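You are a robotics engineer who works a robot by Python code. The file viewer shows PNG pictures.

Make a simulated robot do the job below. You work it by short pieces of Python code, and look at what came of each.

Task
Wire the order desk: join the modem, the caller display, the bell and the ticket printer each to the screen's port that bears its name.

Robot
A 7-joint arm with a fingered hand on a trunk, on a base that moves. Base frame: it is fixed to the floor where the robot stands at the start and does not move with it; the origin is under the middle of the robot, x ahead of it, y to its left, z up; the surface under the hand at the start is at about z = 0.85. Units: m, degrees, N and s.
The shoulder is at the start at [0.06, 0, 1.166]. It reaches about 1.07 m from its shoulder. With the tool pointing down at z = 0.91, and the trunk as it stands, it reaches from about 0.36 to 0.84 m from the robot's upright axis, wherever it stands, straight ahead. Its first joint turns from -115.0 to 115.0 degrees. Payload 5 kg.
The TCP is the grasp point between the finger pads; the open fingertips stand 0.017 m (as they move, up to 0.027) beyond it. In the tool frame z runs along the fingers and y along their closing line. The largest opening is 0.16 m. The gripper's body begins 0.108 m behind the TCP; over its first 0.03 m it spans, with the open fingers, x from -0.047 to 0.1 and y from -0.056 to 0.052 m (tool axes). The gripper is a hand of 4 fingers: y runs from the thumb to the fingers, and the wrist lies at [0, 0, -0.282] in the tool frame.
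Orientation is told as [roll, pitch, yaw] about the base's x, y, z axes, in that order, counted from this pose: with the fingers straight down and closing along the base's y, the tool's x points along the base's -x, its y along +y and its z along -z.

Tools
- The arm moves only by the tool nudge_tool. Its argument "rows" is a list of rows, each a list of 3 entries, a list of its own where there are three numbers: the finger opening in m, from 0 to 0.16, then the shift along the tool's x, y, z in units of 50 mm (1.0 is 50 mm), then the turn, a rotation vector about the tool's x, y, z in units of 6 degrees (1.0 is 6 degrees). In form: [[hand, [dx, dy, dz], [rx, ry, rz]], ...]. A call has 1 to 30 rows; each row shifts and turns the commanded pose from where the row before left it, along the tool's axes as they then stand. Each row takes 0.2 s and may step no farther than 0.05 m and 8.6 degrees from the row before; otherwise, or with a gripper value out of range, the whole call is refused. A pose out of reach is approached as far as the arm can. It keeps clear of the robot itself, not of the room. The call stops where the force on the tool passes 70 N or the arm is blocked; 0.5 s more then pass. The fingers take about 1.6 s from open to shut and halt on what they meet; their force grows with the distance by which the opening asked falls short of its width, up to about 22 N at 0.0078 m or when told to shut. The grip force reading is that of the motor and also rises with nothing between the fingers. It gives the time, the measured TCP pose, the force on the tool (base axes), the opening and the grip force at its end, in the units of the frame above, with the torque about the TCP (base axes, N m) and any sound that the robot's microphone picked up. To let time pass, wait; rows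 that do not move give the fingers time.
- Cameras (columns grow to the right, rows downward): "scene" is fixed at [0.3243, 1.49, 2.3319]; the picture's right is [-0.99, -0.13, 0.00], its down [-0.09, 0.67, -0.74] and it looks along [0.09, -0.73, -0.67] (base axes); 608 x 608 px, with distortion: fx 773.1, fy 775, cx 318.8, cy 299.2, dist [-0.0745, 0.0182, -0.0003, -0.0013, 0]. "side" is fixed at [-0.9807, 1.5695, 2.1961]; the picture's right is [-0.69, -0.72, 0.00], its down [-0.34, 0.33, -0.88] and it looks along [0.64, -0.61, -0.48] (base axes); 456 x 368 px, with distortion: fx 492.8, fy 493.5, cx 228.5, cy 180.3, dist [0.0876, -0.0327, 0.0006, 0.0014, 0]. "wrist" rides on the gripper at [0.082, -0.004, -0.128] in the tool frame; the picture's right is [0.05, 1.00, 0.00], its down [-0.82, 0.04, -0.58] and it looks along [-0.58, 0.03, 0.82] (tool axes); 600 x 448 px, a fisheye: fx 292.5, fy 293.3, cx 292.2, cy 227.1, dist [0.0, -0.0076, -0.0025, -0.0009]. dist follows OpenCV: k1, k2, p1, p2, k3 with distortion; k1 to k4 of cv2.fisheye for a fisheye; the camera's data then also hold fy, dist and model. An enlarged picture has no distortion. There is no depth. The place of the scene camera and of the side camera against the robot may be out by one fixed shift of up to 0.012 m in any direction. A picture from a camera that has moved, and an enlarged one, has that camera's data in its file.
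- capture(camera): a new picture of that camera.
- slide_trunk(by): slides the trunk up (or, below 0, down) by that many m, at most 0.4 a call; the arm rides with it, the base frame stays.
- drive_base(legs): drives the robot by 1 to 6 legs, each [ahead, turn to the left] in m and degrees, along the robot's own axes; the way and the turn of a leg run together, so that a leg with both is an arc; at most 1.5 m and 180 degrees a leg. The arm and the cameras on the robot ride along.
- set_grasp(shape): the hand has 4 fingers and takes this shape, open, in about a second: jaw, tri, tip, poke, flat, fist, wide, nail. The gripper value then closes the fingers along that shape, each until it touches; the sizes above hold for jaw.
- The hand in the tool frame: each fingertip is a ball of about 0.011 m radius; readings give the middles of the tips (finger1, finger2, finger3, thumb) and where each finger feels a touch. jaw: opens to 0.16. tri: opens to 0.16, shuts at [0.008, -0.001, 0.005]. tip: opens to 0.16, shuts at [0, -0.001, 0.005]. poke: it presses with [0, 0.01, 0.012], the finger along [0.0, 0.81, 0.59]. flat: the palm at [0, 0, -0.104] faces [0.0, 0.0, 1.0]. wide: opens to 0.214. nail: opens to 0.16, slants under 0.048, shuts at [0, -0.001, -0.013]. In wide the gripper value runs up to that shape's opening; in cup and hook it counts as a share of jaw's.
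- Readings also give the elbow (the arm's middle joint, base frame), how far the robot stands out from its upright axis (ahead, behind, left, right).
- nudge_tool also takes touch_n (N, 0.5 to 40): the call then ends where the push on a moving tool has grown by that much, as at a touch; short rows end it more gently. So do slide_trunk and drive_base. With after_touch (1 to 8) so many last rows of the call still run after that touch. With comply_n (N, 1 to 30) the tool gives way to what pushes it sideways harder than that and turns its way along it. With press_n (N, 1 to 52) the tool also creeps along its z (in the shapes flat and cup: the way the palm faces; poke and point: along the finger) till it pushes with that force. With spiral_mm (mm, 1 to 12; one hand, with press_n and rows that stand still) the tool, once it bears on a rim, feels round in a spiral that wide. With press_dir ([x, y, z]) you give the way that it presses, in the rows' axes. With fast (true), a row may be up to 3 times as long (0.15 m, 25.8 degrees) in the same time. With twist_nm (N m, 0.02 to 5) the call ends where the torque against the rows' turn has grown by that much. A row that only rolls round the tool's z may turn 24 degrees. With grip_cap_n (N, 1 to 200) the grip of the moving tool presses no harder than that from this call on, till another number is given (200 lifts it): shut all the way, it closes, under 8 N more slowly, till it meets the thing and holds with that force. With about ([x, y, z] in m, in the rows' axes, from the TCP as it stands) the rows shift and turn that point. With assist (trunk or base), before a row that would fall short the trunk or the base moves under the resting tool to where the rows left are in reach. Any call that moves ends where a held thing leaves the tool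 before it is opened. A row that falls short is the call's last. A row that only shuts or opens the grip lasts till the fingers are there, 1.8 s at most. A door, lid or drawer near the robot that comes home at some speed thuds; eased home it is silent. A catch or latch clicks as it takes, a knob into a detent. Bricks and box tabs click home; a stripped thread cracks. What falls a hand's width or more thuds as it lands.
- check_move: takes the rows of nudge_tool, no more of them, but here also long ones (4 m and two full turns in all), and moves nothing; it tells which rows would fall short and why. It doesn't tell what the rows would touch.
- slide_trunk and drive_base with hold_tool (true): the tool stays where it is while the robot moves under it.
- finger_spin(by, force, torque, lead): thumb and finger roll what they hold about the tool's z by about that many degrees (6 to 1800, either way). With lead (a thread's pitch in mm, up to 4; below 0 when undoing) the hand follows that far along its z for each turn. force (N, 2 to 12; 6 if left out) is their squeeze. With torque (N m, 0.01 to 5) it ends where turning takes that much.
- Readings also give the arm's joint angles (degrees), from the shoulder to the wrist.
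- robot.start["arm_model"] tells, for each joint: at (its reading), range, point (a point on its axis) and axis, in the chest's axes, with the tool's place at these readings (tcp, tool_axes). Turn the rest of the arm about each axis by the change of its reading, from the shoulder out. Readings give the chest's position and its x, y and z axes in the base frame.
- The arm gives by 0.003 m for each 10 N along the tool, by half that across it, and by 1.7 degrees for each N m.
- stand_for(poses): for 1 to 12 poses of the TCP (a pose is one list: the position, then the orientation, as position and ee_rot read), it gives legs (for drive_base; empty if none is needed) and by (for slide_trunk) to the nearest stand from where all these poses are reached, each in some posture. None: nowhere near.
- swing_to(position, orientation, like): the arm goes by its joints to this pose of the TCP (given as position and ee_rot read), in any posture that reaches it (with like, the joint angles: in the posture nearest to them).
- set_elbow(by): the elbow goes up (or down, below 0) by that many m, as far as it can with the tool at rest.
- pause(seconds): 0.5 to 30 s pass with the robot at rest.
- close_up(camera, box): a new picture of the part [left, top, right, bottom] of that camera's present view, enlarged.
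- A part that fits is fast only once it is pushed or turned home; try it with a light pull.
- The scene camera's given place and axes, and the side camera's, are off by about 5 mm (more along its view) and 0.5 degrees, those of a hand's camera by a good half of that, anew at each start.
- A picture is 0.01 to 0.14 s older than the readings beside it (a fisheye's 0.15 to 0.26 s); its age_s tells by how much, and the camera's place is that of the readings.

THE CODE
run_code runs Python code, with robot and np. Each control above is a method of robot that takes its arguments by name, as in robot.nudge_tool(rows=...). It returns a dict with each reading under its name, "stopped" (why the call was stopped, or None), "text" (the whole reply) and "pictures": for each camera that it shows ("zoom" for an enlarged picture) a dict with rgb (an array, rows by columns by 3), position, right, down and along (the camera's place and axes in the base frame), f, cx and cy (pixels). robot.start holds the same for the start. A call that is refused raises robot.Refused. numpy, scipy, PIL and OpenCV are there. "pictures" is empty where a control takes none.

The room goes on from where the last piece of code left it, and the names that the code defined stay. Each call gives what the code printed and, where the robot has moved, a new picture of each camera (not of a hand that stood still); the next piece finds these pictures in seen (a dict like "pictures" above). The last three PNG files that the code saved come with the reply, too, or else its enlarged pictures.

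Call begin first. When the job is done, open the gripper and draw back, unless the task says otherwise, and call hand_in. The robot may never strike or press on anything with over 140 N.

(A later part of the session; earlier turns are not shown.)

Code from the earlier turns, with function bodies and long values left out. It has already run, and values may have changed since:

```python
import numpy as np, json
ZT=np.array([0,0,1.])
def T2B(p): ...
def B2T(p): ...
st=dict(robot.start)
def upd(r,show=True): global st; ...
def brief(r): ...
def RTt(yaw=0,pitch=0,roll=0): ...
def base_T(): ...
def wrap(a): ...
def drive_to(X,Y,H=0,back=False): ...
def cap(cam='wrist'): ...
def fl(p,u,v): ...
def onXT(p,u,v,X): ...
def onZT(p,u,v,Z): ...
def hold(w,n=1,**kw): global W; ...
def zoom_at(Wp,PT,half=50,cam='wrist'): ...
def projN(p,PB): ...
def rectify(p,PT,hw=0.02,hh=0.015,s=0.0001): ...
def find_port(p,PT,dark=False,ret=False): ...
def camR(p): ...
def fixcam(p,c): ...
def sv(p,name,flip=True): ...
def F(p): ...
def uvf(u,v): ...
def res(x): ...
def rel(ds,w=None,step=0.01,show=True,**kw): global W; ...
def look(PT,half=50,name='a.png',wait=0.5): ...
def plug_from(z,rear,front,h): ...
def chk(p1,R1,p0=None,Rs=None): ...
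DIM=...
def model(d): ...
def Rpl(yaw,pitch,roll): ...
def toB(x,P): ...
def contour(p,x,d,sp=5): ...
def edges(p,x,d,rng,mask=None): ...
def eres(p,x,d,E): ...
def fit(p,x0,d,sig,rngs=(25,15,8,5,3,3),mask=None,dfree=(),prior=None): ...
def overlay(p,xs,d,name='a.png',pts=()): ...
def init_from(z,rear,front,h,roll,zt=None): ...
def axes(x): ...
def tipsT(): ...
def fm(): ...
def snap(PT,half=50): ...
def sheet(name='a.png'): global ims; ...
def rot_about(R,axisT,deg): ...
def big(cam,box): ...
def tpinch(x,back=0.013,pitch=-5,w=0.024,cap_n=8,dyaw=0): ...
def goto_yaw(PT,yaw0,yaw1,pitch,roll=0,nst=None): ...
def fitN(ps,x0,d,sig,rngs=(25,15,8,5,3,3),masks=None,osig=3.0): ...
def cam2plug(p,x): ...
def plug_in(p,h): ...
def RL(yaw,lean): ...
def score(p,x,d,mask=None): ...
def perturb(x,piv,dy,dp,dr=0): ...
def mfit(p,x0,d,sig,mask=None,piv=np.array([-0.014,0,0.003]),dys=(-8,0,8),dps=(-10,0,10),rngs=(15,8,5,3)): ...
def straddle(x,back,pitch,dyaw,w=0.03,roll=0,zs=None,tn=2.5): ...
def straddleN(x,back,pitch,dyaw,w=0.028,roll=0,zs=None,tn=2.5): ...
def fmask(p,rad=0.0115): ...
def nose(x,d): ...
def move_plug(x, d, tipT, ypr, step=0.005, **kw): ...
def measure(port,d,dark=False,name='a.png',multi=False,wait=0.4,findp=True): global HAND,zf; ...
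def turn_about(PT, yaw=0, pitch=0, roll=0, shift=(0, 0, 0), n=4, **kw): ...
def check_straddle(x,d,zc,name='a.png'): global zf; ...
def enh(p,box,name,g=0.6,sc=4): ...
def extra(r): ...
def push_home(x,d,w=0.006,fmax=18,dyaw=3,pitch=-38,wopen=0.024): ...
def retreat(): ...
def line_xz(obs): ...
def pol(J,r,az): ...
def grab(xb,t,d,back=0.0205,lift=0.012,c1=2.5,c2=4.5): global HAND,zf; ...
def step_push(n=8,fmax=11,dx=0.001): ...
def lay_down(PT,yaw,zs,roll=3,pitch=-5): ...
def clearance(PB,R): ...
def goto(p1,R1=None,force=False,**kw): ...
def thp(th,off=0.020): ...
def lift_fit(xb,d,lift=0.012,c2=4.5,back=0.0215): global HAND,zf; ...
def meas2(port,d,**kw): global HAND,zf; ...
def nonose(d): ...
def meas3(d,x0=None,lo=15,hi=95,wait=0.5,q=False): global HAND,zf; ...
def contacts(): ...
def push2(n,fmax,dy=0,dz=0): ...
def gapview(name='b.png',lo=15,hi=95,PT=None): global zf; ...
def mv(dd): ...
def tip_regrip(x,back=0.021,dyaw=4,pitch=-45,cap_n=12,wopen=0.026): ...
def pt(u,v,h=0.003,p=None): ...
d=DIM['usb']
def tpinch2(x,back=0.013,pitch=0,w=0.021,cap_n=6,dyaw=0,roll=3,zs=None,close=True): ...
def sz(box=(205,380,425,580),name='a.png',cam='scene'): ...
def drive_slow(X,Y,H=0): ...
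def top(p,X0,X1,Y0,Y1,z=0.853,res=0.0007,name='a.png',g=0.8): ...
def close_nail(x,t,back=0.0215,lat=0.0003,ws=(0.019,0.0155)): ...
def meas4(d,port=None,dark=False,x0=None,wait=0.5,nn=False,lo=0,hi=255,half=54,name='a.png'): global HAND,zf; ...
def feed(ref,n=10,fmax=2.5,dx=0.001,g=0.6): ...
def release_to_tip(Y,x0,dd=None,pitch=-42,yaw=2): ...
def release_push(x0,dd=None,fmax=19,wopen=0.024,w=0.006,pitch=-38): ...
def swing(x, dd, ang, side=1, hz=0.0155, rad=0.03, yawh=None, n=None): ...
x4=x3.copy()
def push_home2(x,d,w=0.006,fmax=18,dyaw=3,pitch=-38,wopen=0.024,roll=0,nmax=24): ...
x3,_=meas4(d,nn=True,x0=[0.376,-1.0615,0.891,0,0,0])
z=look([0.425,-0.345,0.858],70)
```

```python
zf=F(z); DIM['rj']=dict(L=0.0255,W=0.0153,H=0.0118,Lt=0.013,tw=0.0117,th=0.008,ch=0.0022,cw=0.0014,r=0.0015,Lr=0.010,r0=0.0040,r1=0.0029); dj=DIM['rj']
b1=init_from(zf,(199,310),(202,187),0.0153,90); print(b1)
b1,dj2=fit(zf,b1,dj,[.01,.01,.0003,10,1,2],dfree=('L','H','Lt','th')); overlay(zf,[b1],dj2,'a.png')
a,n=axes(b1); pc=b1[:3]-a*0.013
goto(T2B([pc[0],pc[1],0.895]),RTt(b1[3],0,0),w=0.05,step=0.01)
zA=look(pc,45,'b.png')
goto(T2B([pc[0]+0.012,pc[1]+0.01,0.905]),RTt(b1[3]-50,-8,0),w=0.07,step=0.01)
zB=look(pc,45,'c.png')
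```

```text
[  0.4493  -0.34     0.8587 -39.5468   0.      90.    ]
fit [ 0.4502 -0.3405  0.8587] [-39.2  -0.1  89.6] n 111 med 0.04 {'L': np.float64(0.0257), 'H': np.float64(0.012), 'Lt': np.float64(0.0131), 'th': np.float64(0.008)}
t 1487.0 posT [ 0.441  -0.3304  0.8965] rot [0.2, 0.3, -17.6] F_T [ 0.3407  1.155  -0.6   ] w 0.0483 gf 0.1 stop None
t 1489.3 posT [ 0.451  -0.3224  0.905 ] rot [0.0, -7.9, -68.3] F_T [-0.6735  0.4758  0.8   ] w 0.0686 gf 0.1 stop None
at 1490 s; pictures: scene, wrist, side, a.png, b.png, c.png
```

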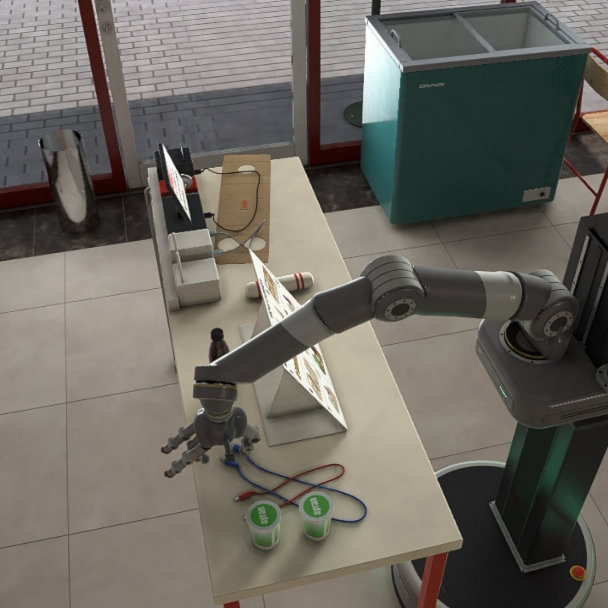

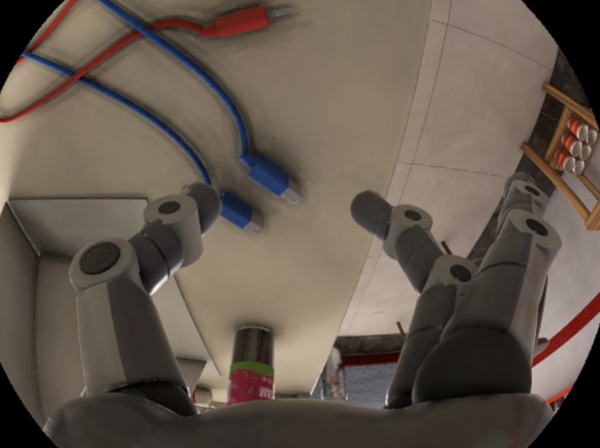

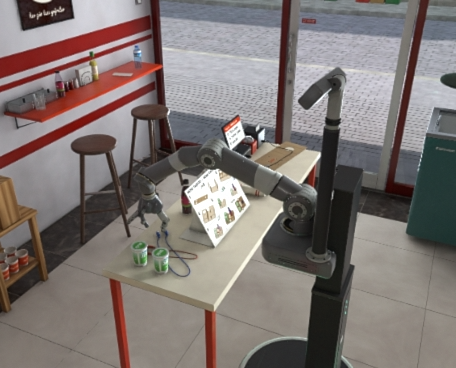

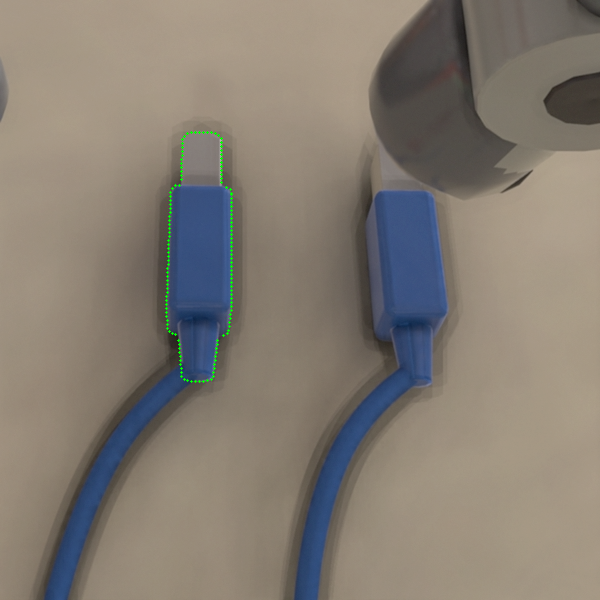

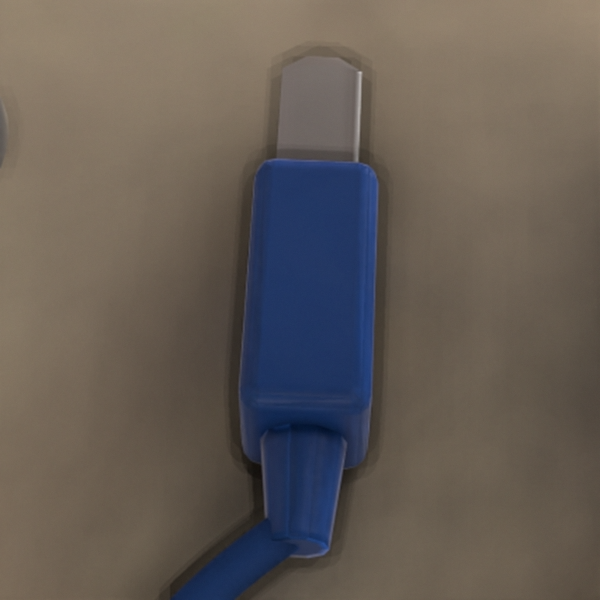

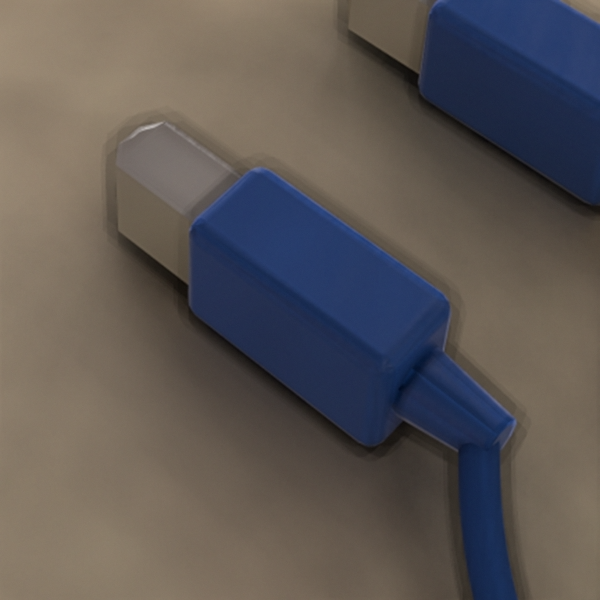

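```python
xB,dj3=fit(F(zB),b1,dict(dj2),[.003,.003,.001,5,1,2],dfree=('W','tw','H','L','Lt','r0','r1')); overlay(F(zB),[xB],dj3,'b.png')
xA,dj4=fit(F(zA),b1,dict(dj3),[.003,.003,.001,5,1,2],dfree=('H','th','L')); print(st['elbow'],B2T(st['elbow']))
DIM['rj']=dj={k:float(v) for k,v in dj4.items()}
goto(T2B([pc[0],pc[1],0.905]),RTt(xA[3],0,2),w=0.022,step=0.01)
r=tpinch2(xA,dyaw=0,close=False,w=0.021,roll=2)
b1,t=check_straddle(xA,dj,xA[2]); print(B2T(st['elbow']))
```

```text
fit [ 0.4507 -0.3398  0.8587] [-39.2   0.2  89.6] n 213 med 0.07 {'W': np.float64(0.0161), 'tw': np.float64(0.0114), 'H': np.float64(0.0113), 'L': np.float64(0.0254), 'Lt': np.float64(0.013), 'r0': np.float64(0.0039), 'r1': np.float64(0.0026)}
fit [ 0.4497 -0.339   0.8596] [-39.1  -1.1  89.6] n 225 med 0.13 {'H': np.float64(0.0119), 'th': np.float64(0.0079), 'L': np.float64(0.0252)}
[0.3286, 0.3898, 1.3774] [ 0.109  -0.266   1.3774]
t 1491.5 posT [ 0.4397 -0.3317  0.9042] rot [1.9, -0.2, -17.6] F_T [-0.8905 -0.0836  0.5   ] w 0.0217 gf 0.2 stop None
t 1498.3 posT [ 0.4411 -0.3295  0.8704] rot [2.4, -0.1, -18.1] F_T [ 0.5023 -0.0876  0.    ] w 0.0204 gf 0.1 stop stopped in row 16: the force on the tool changed by as much as was asked; the commanded pose now lies on the row's line, as far along as the tool got
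[None, None, None, [-0.0009, -0.0261, 0.0183]]
fit [ 0.4499 -0.3378  0.8593] [-39.1  -1.5  89.8] n 227 med 0.48 {}
tips in plug yaw frame [-0.0122  0.0224  0.0063] [-0.0122 -0.0215  0.006 ] mid [-0.0122  0.0005  0.0061]
[ 0.1069 -0.3406  1.3746]
at 1499 s; pictures: scene, wrist, side, b.png, a.png
```

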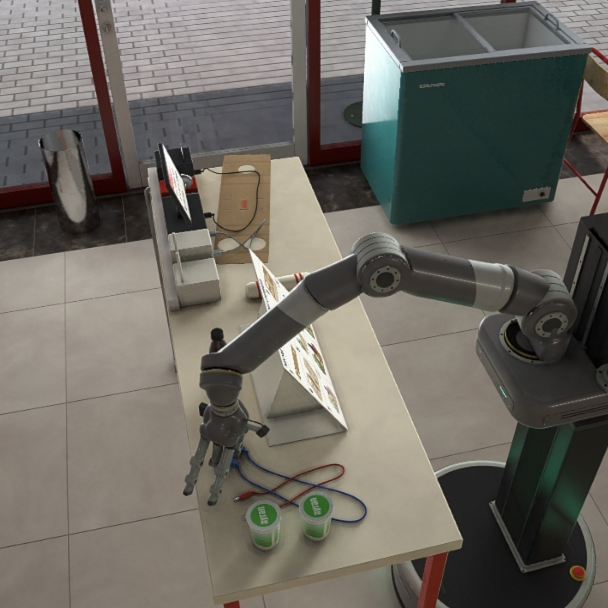

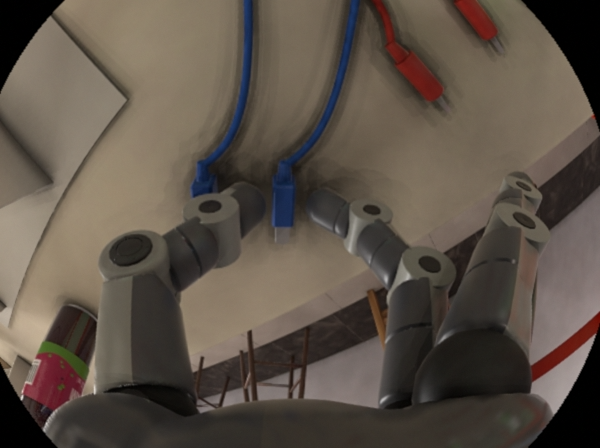

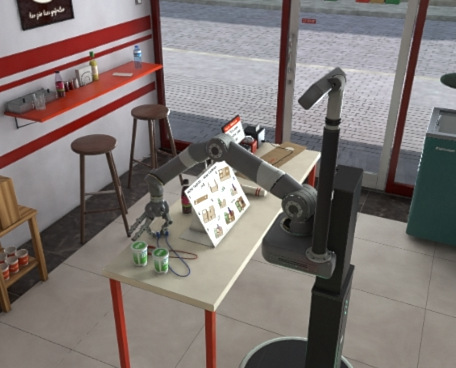

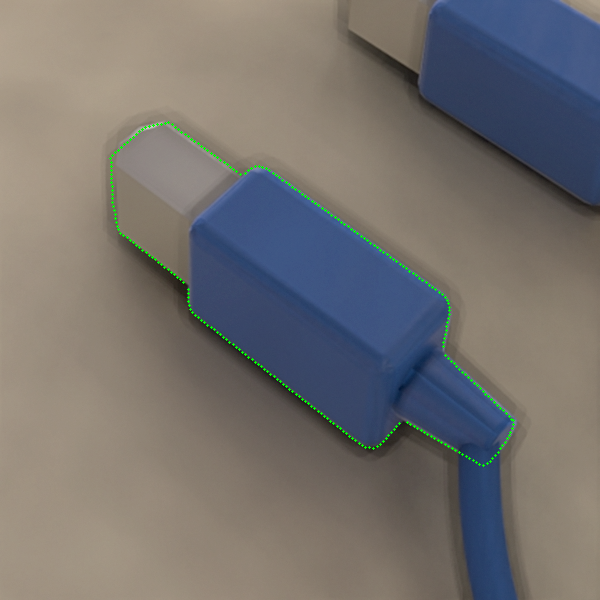

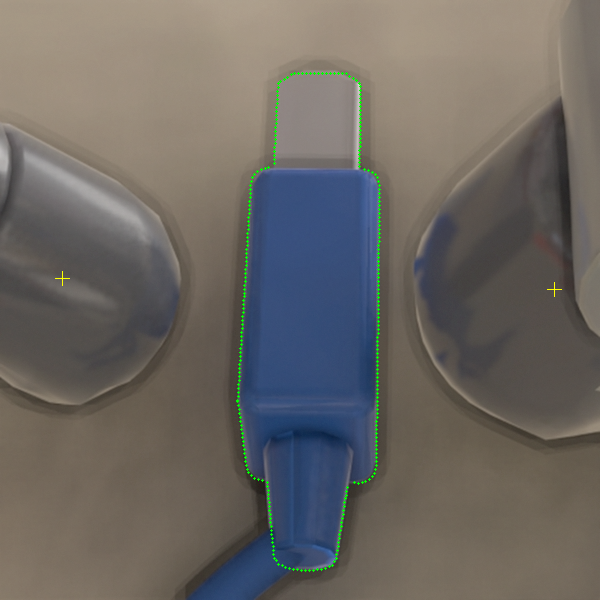

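```python
DIM['rj']=dj=dict(L=0.0255,W=0.0156,H=0.0115,Lt=0.013,tw=0.0116,th=0.0079,ch=0.0022,cw=0.0014,r=0.0015,Lr=0.010,r0=0.0038,r1=0.0026)
rel([0,0,-0.0012],show=False); fm()
r=hold(0.0,3,grip_cap_n=6); brief(r); print(r.get('touch'))
rel([[0,0,0.012],[-0.005,0.004,0.02]],step=0.006); fm()
goto(T2B([0.405,-0.29,1.0]),step=0.01)
goto(T2B([0.40,-0.25,1.07]),step=0.008)
upd(robot.pause(seconds=0.5),False)
sz((205,410,385,570)); sz((110,190,230,300),'b.png','side')
```

```text
F [0.1 0.2 0. ] touch [None, None, None, [-0.0011, -0.0314, 0.0133]] w 0.021 f2 [ 0.4545 -0.3127  0.8656]
t 1501.9 posT [ 0.4406 -0.3293  0.87  ] rot [2.4, -0.1, -18.1] F_T [ 0.0571 -0.1294  1.1   ] w 0.0081 gf 5.8 stop None
[None, [0.0002, 0.005, 0.0058], None, [-0.0001, -0.0092, 0.0062]]
t 1503.6 posT [ 0.4349 -0.3251  0.9007] rot [2.4, -0.1, -18.1] F_T [0.4967 0.4509 1.    ] w 0.008 gf 6.1 stop None
   F [ 0.2 -0.5 -0.1] touch [None, [0.0001, 0.005, 0.0062], None, [-0.0002, -0.0075, 0.0048]] w 0.008 f2 [ 0.4442 -0.314   0.8946]
t 1507.1 posT [ 0.4064 -0.2902  1.001 ] rot [2.4, -0.1, -18.1] F_T [-0.9628 -0.2701 -0.9   ] w 0.008 gf 6.1 stop None
t 1509.9 posT [ 0.3992 -0.2498  1.0713] rot [2.4, -0.1, -18.1] F_T [-0.4243 -0.2644 -0.8   ] w 0.008 gf 6.0 stop None
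at 1510 s; pictures: scene, wrist, side, a.png, b.png
```

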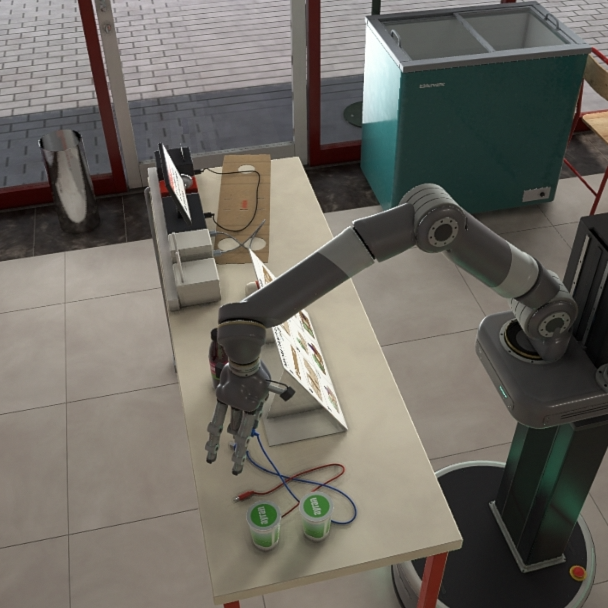

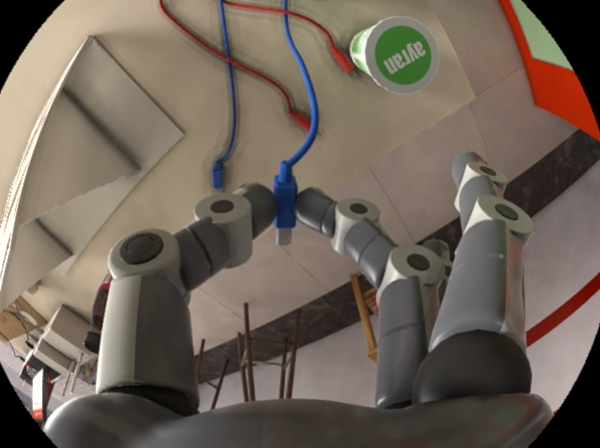

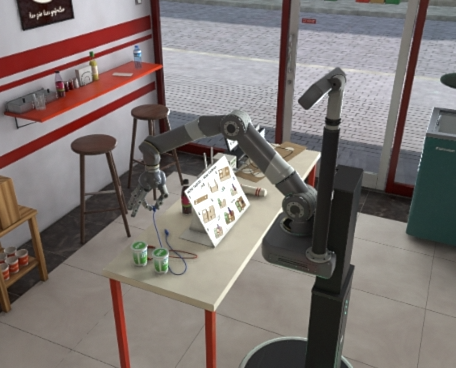

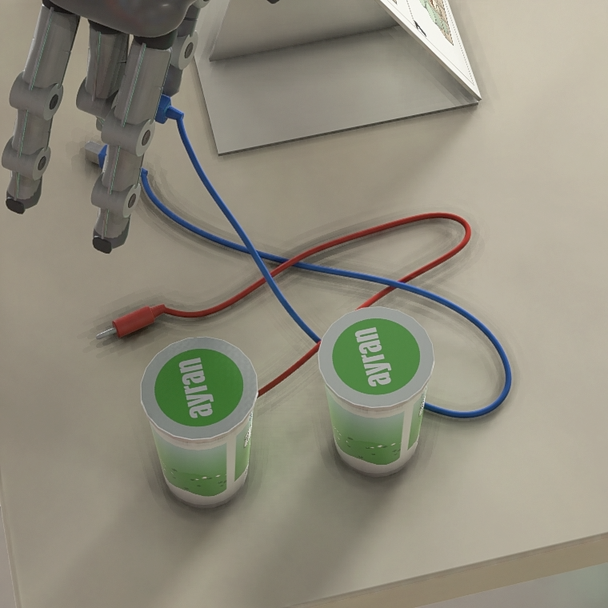

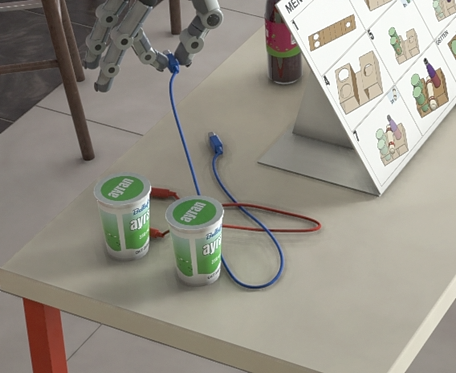

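```python
goto(T2B([0.35,-0.25,1.17]),step=0.008)
upd(robot.pause(seconds=0.5),False)
sz((205,410,385,570)); sz((110,190,230,300),'b.png','side')
top(F(zoom_at(cap(),[0.30,-0.22,0.853],140)),0.1,0.5,-0.42,-0.03,name='c.png')
```

```text
t 1513.8 posT [ 0.3507 -0.2483  1.1689] rot [2.4, -0.1, -18.1] F_T [ 0.1769 -0.9267 -0.4   ] w 0.0084 gf 5.9 stop None
at 1514 s; pictures: scene, wrist, side, a.png, b.png, c.png
```

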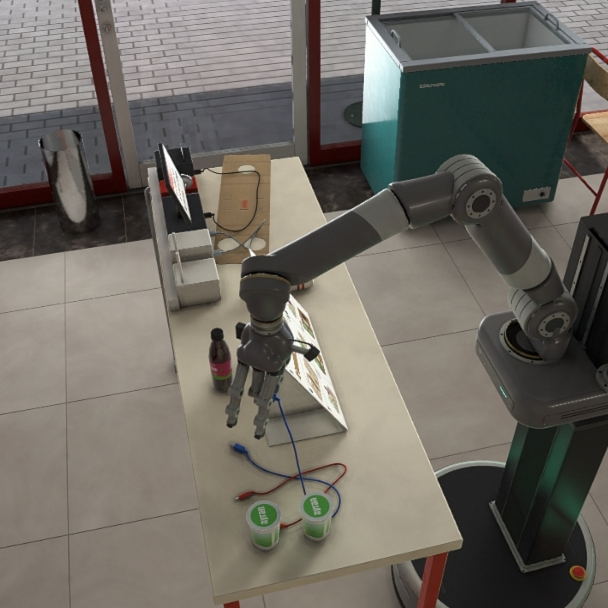

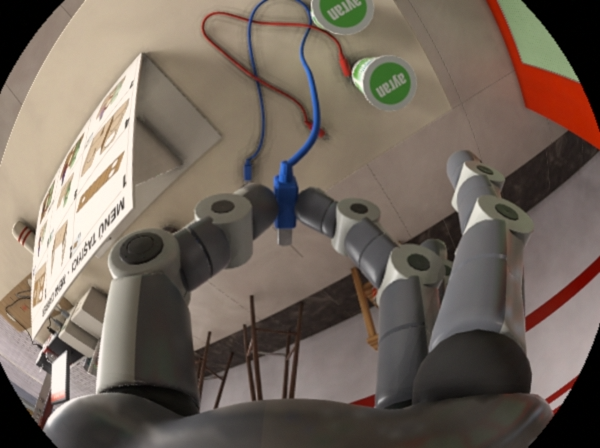

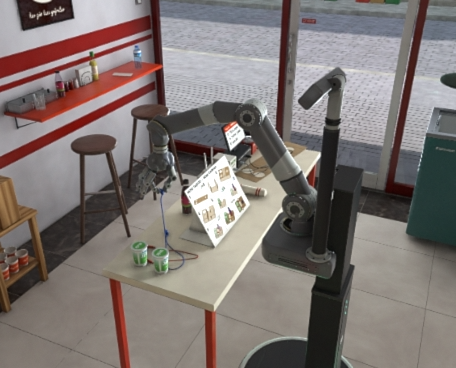

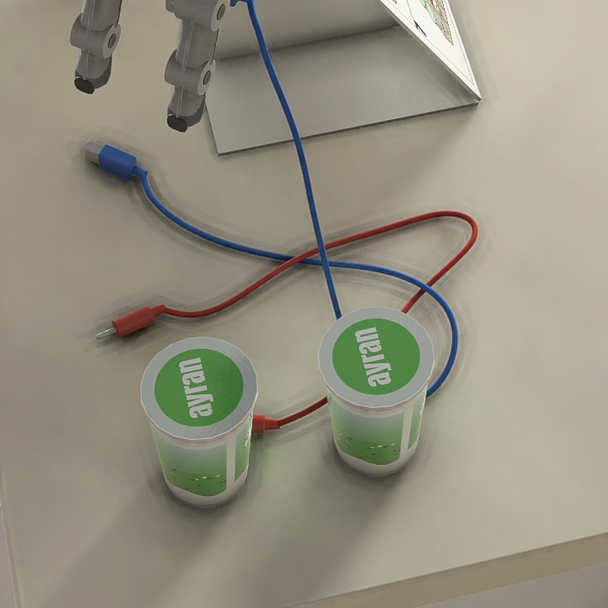

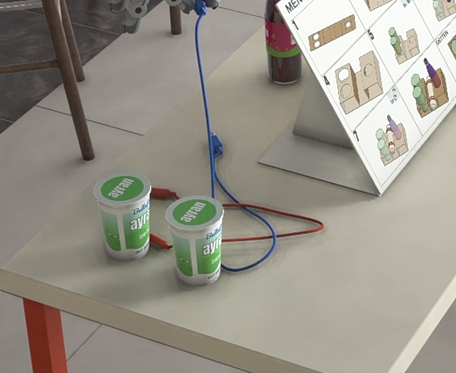

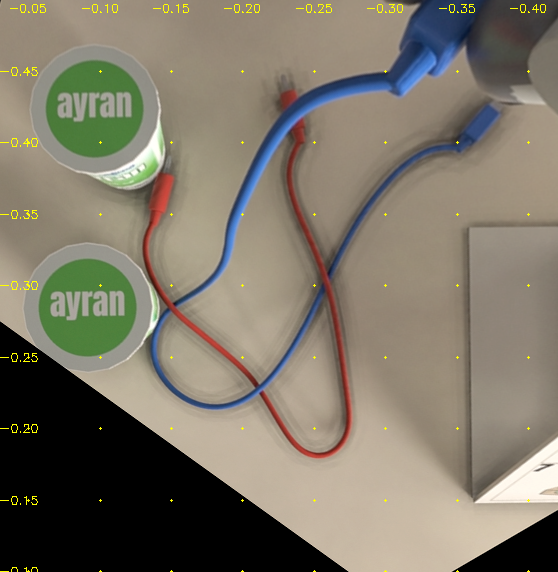

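```python
goto(T2B([0.30,-0.26,1.27]),step=0.008)
upd(robot.pause(seconds=0.5),False)
sz((205,410,385,570)); sz((110,190,230,300),'b.png','side')
top(F(zoom_at(cap(),[0.30,-0.22,0.853],120)),0.1,0.5,-0.42,-0.03,name='c.png')
```

```text
t 1517.7 posT [ 0.2989 -0.2605  1.273 ] rot [2.5, -0.1, -18.1] F_T [0.0362 0.0932 0.4   ] w 0.0081 gf 6.1 stop None
at 1518 s; pictures: scene, wrist, side, a.png, b.png, c.png
```

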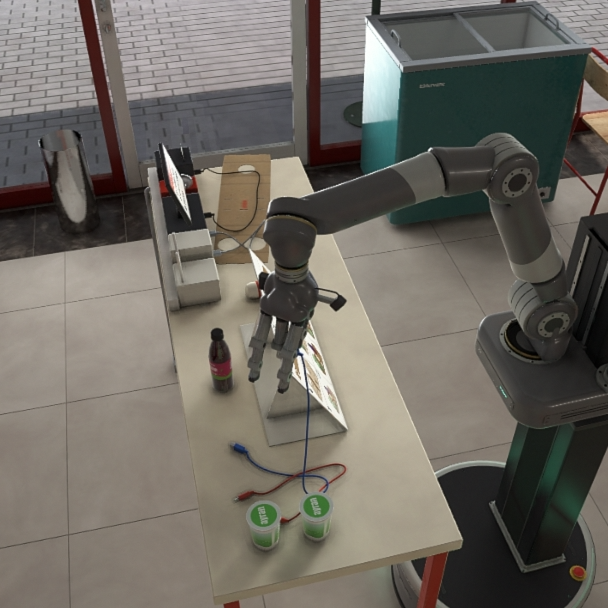

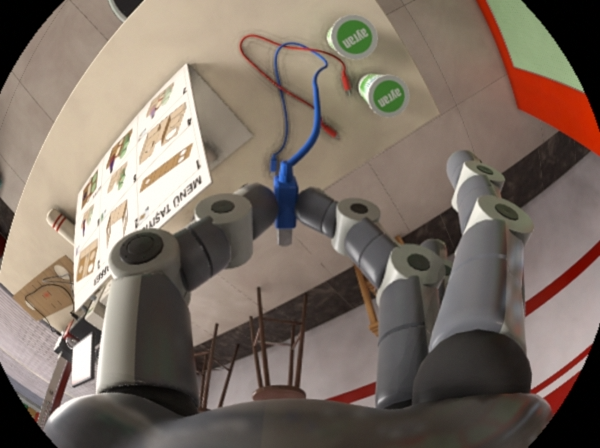

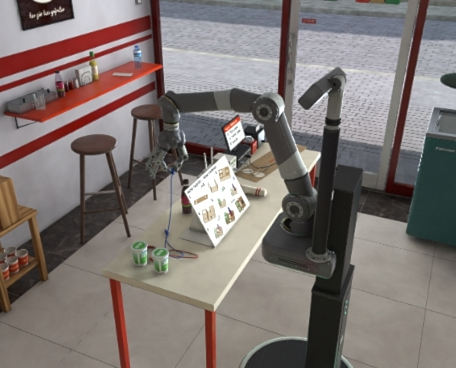

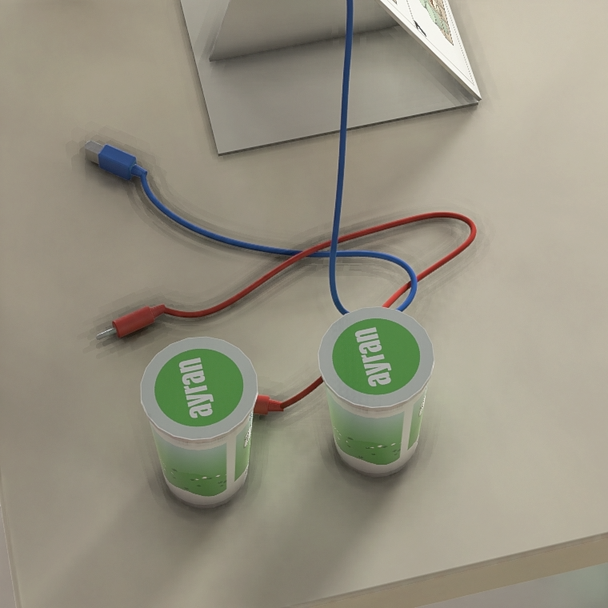

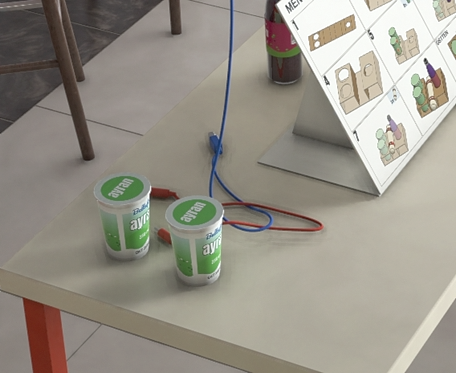

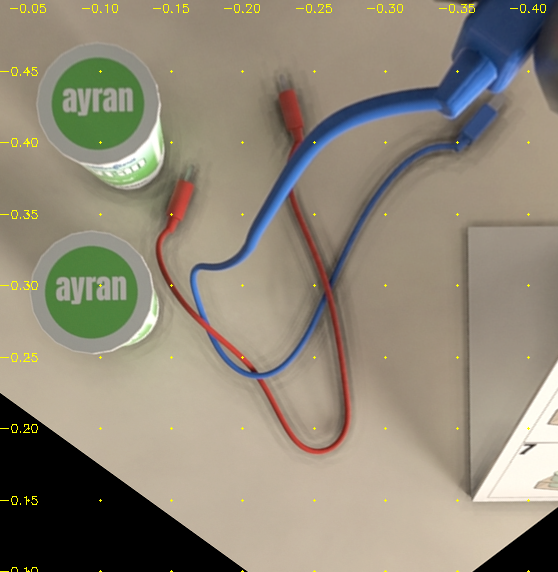

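```python
goto(T2B([0.27,-0.25,1.37]),step=0.008)
upd(robot.pause(seconds=0.5),False)
sz((205,410,385,570)); sz((110,190,230,300),'b.png','side')
top(F(zoom_at(cap(),[0.30,-0.22,0.853],100)),0.1,0.5,-0.42,-0.03,name='c.png')
```

```text
t 1521.1 posT [ 0.2696 -0.2516  1.3693] rot [2.3, 0.0, -18.2] F_T [-0.2226 -0.0209 -0.5   ] w 0.0081 gf 5.9 stop None
at 1523 s; pictures: scene, wrist, side, a.png, b.png, c.png
```

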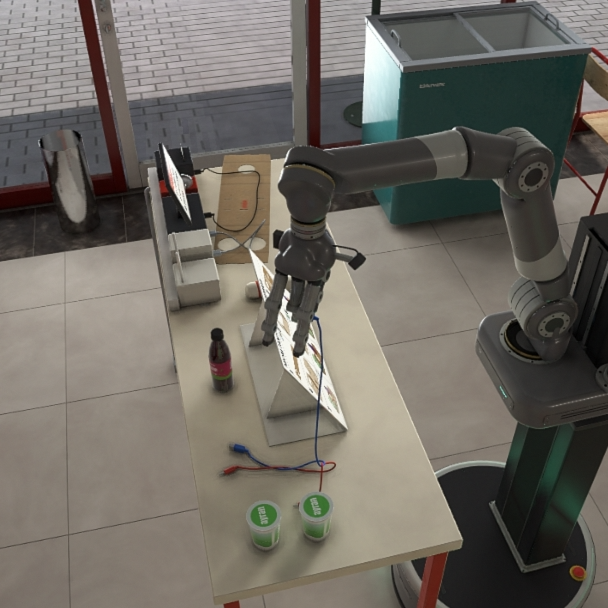

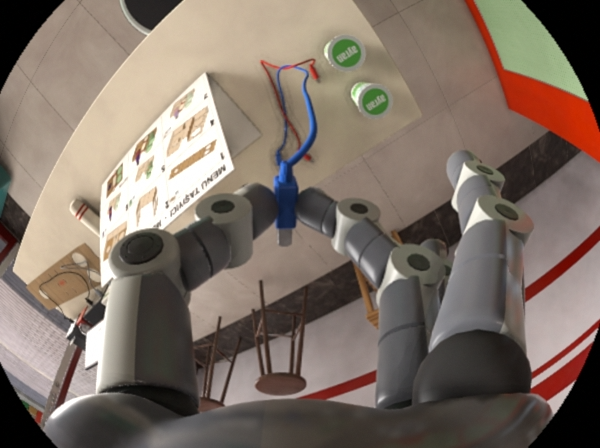

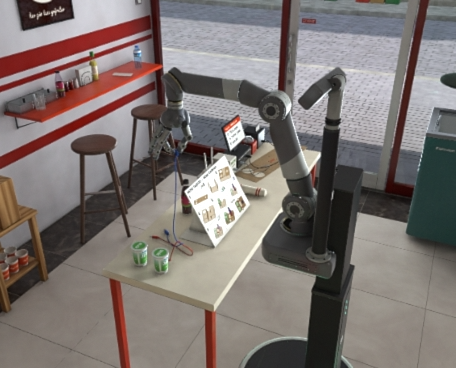

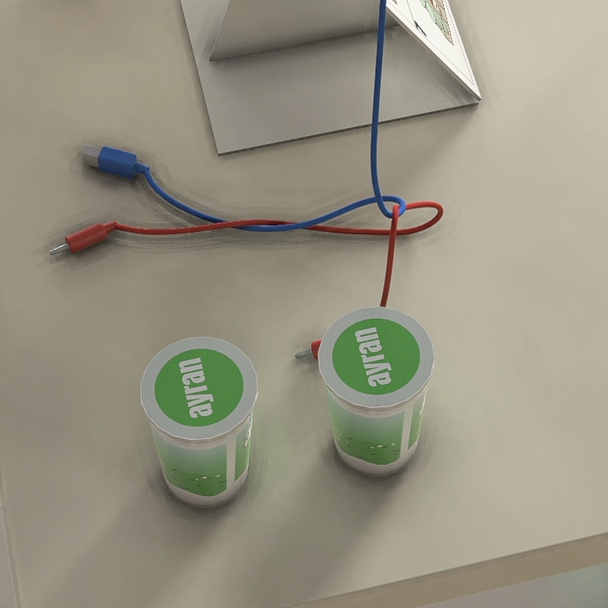

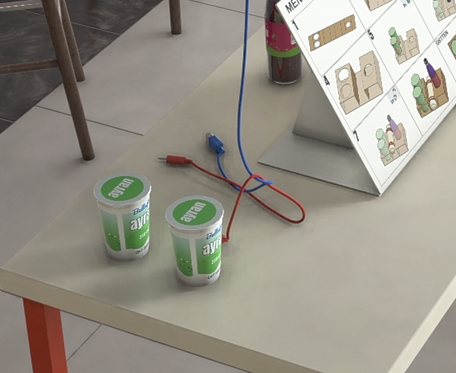

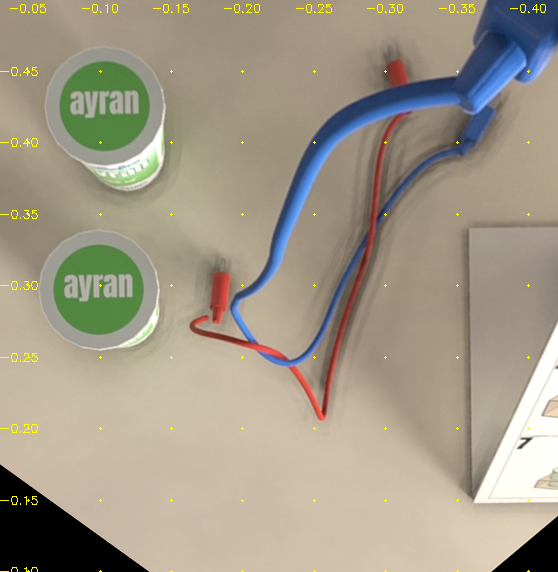

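```python
goto(T2B([0.27,-0.25,1.44]),step=0.006)
upd(robot.pause(seconds=1),False)
sz((205,400,385,560)); sz((110,180,230,290),'b.png','side')
```

```text
t 1525.6 posT [ 0.2707 -0.2496  1.4389] rot [2.3, 0.0, -18.2] F_T [-0.2226 -0.0209 -0.7   ] w 0.0081 gf 6.1 stop None
at 1527 s; pictures: scene, wrist, side, a.png, b.png
```

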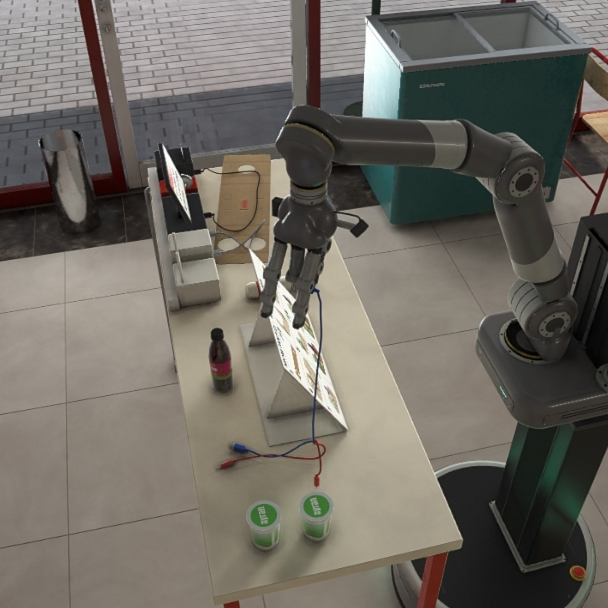

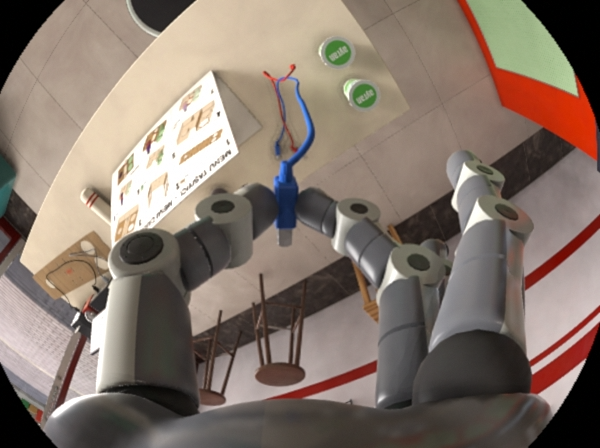

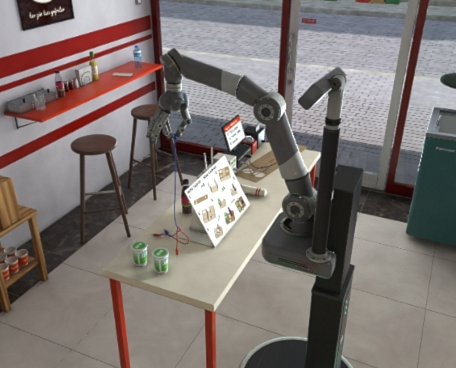

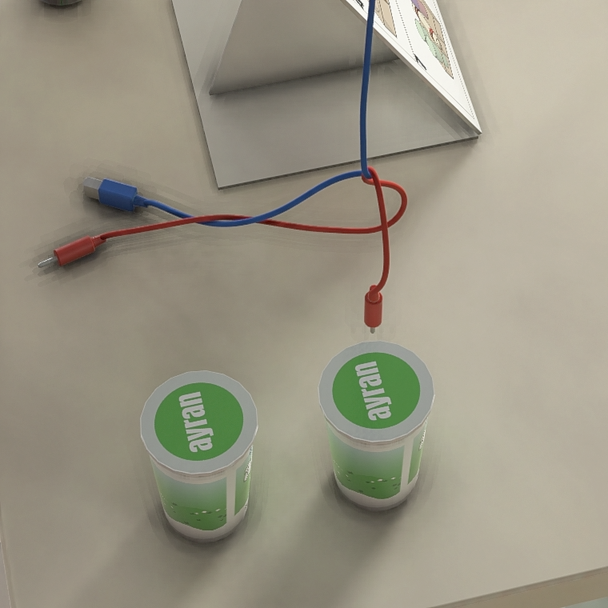

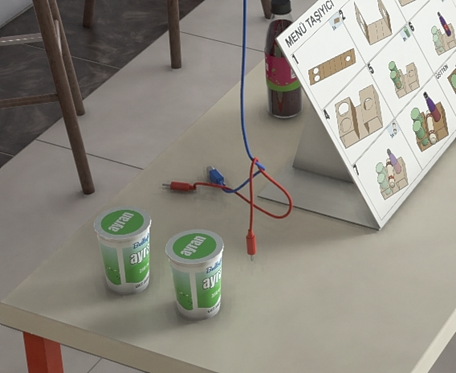

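```python
goto(T2B([0.16,-0.24,1.445]),step=0.008)
upd(robot.pause(seconds=1),False)
sz((215,400,395,560)); sz((120,180,240,290),'b.png','side')
```

```text
t 1530.9 posT [ 0.1581 -0.2393  1.4462] rot [2.3, 0.0, -18.2] F_T [ 0.3102  0.5232 -1.1   ] w 0.0081 gf 6.3 stop None
at 1532 s; pictures: scene, wrist, side, a.png, b.png
```

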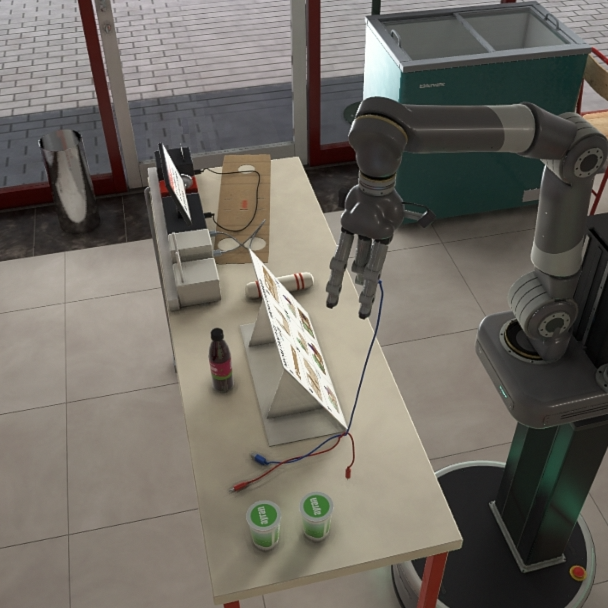

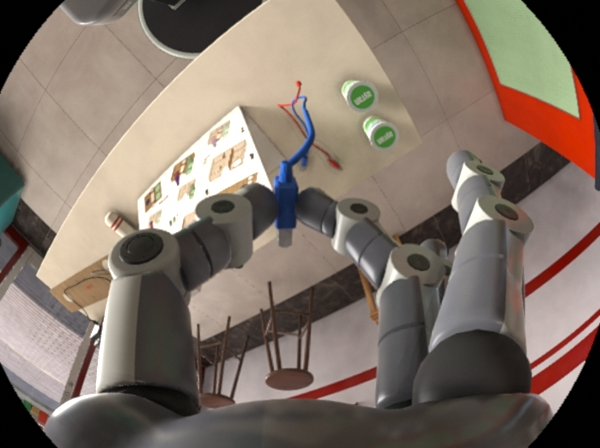

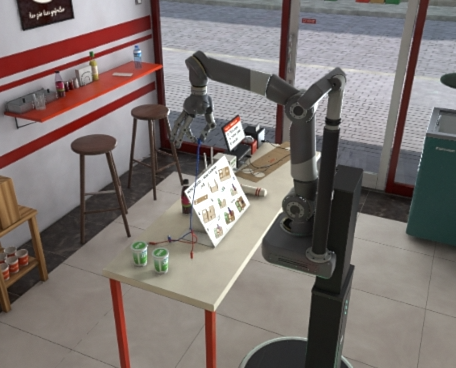

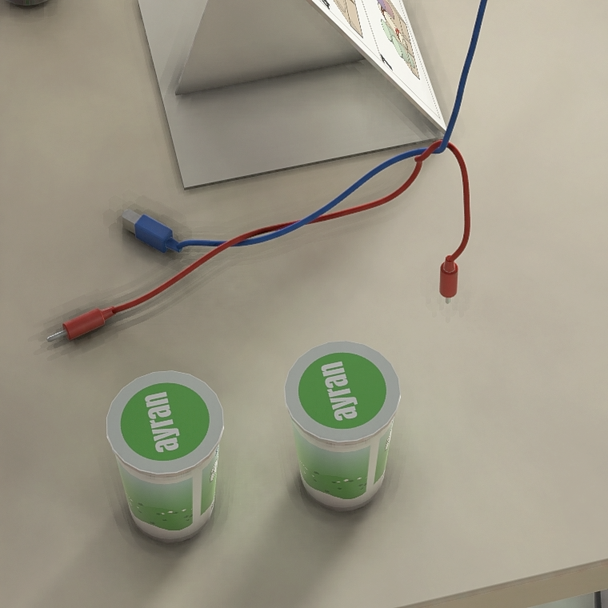

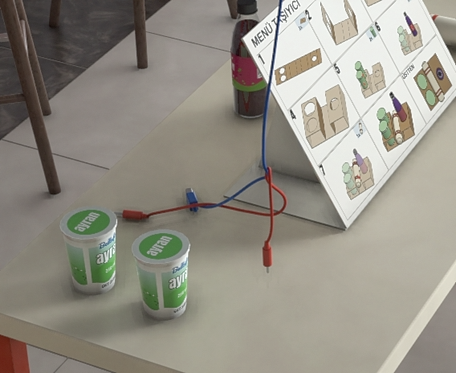

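```python
goto(T2B([0.31,-0.265,1.47]),step=0.01)
upd(robot.pause(seconds=1),False)
sz((215,400,395,560),'c.png')
goto(T2B([0.34,-0.27,1.51]),step=0.006)
upd(robot.pause(seconds=1),False)
sz((215,400,395,560)); sz((120,180,240,290),'b.png','side')
```

```text
t 1535.8 posT [ 0.3117 -0.266   1.469 ] rot [2.3, 0.0, -18.2] F_T [ 0.7306 -0.6052 -0.7   ] w 0.0081 gf 6.3 stop None
t 1538.4 posT [ 0.3205 -0.2674  1.4828] rot [2.5, -0.3, -18.1] F_T [-0.2017 -0.2435 -0.8   ] w 0.0081 gf 6.0 stop None
  !! MISS 0.0336 0.4 chest axes: [[0.9262, 0.377, -0.0003], [-0.377, 0.9262, -0.0001], [0.0003, 0.0002, 1.0]] [-0.7, 32.9, 2.0, 27.0, -74.6, 165.0, -122.4]
at 1540 s; pictures: scene, wrist, side, c.png, a.png, b.png
```

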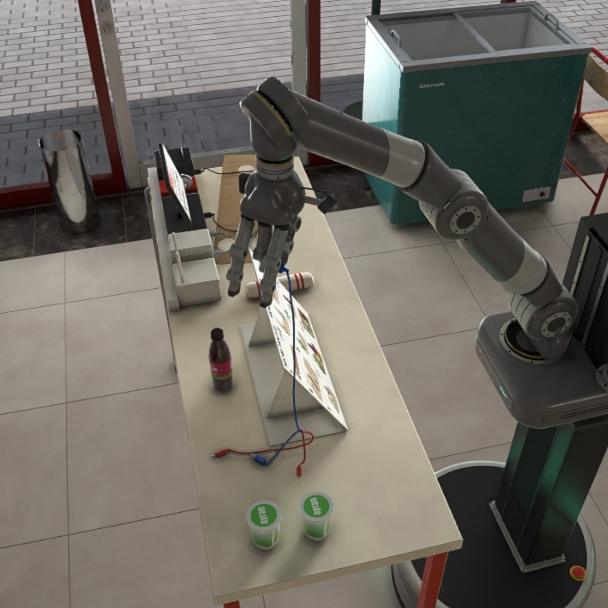

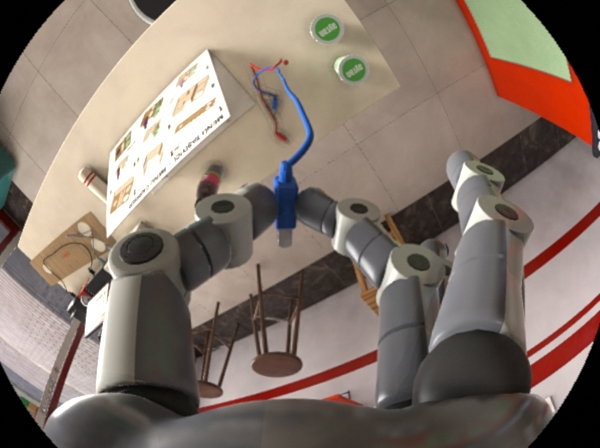

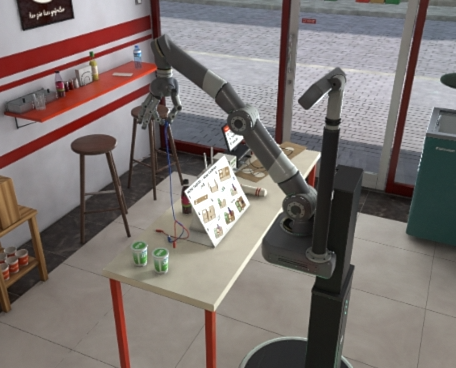

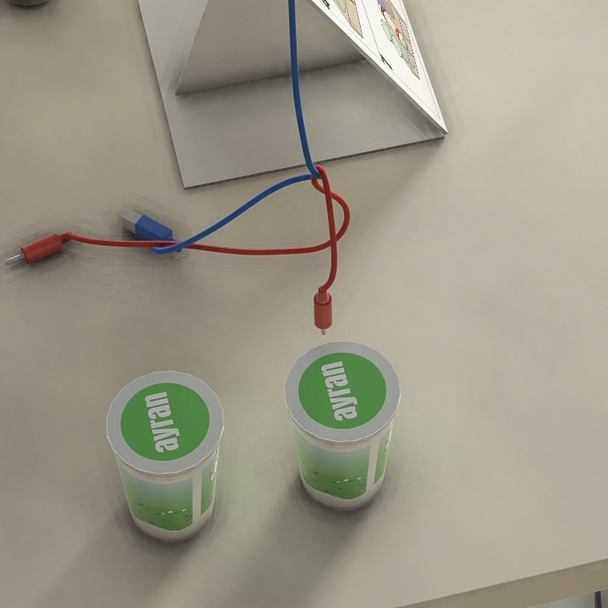

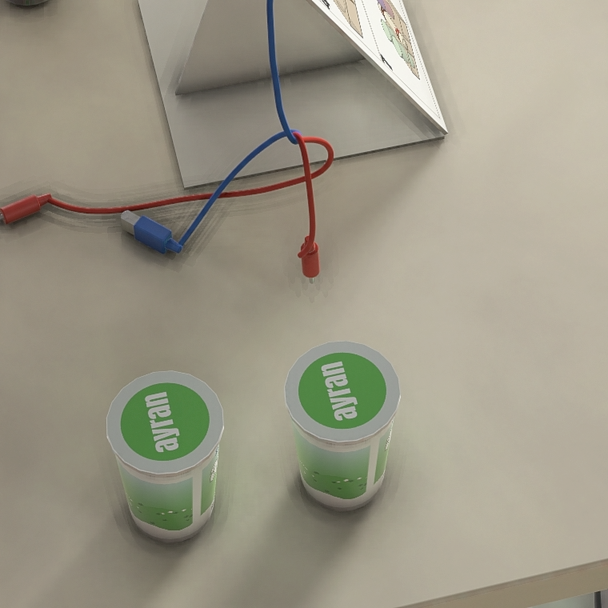

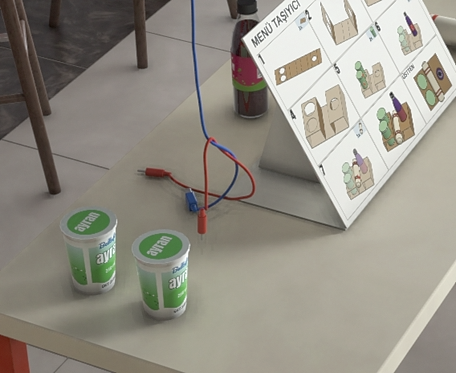

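```python
r=upd(robot.slide_trunk(by=0.06,touch_n=30))
upd(robot.pause(seconds=1.5),False)
sz((205,380,385,540)); sz((120,170,240,280),'b.png','side')
```

```text
t 1546.5 posT [ 0.321  -0.2675  1.5415] rot [2.8, -0.4, -18.1] F_T [-0.6221  0.8849 -0.2   ] w 0.0081 gf 6.4 stop None
at 1549 s; pictures: scene, wrist, side, a.png, b.png
```

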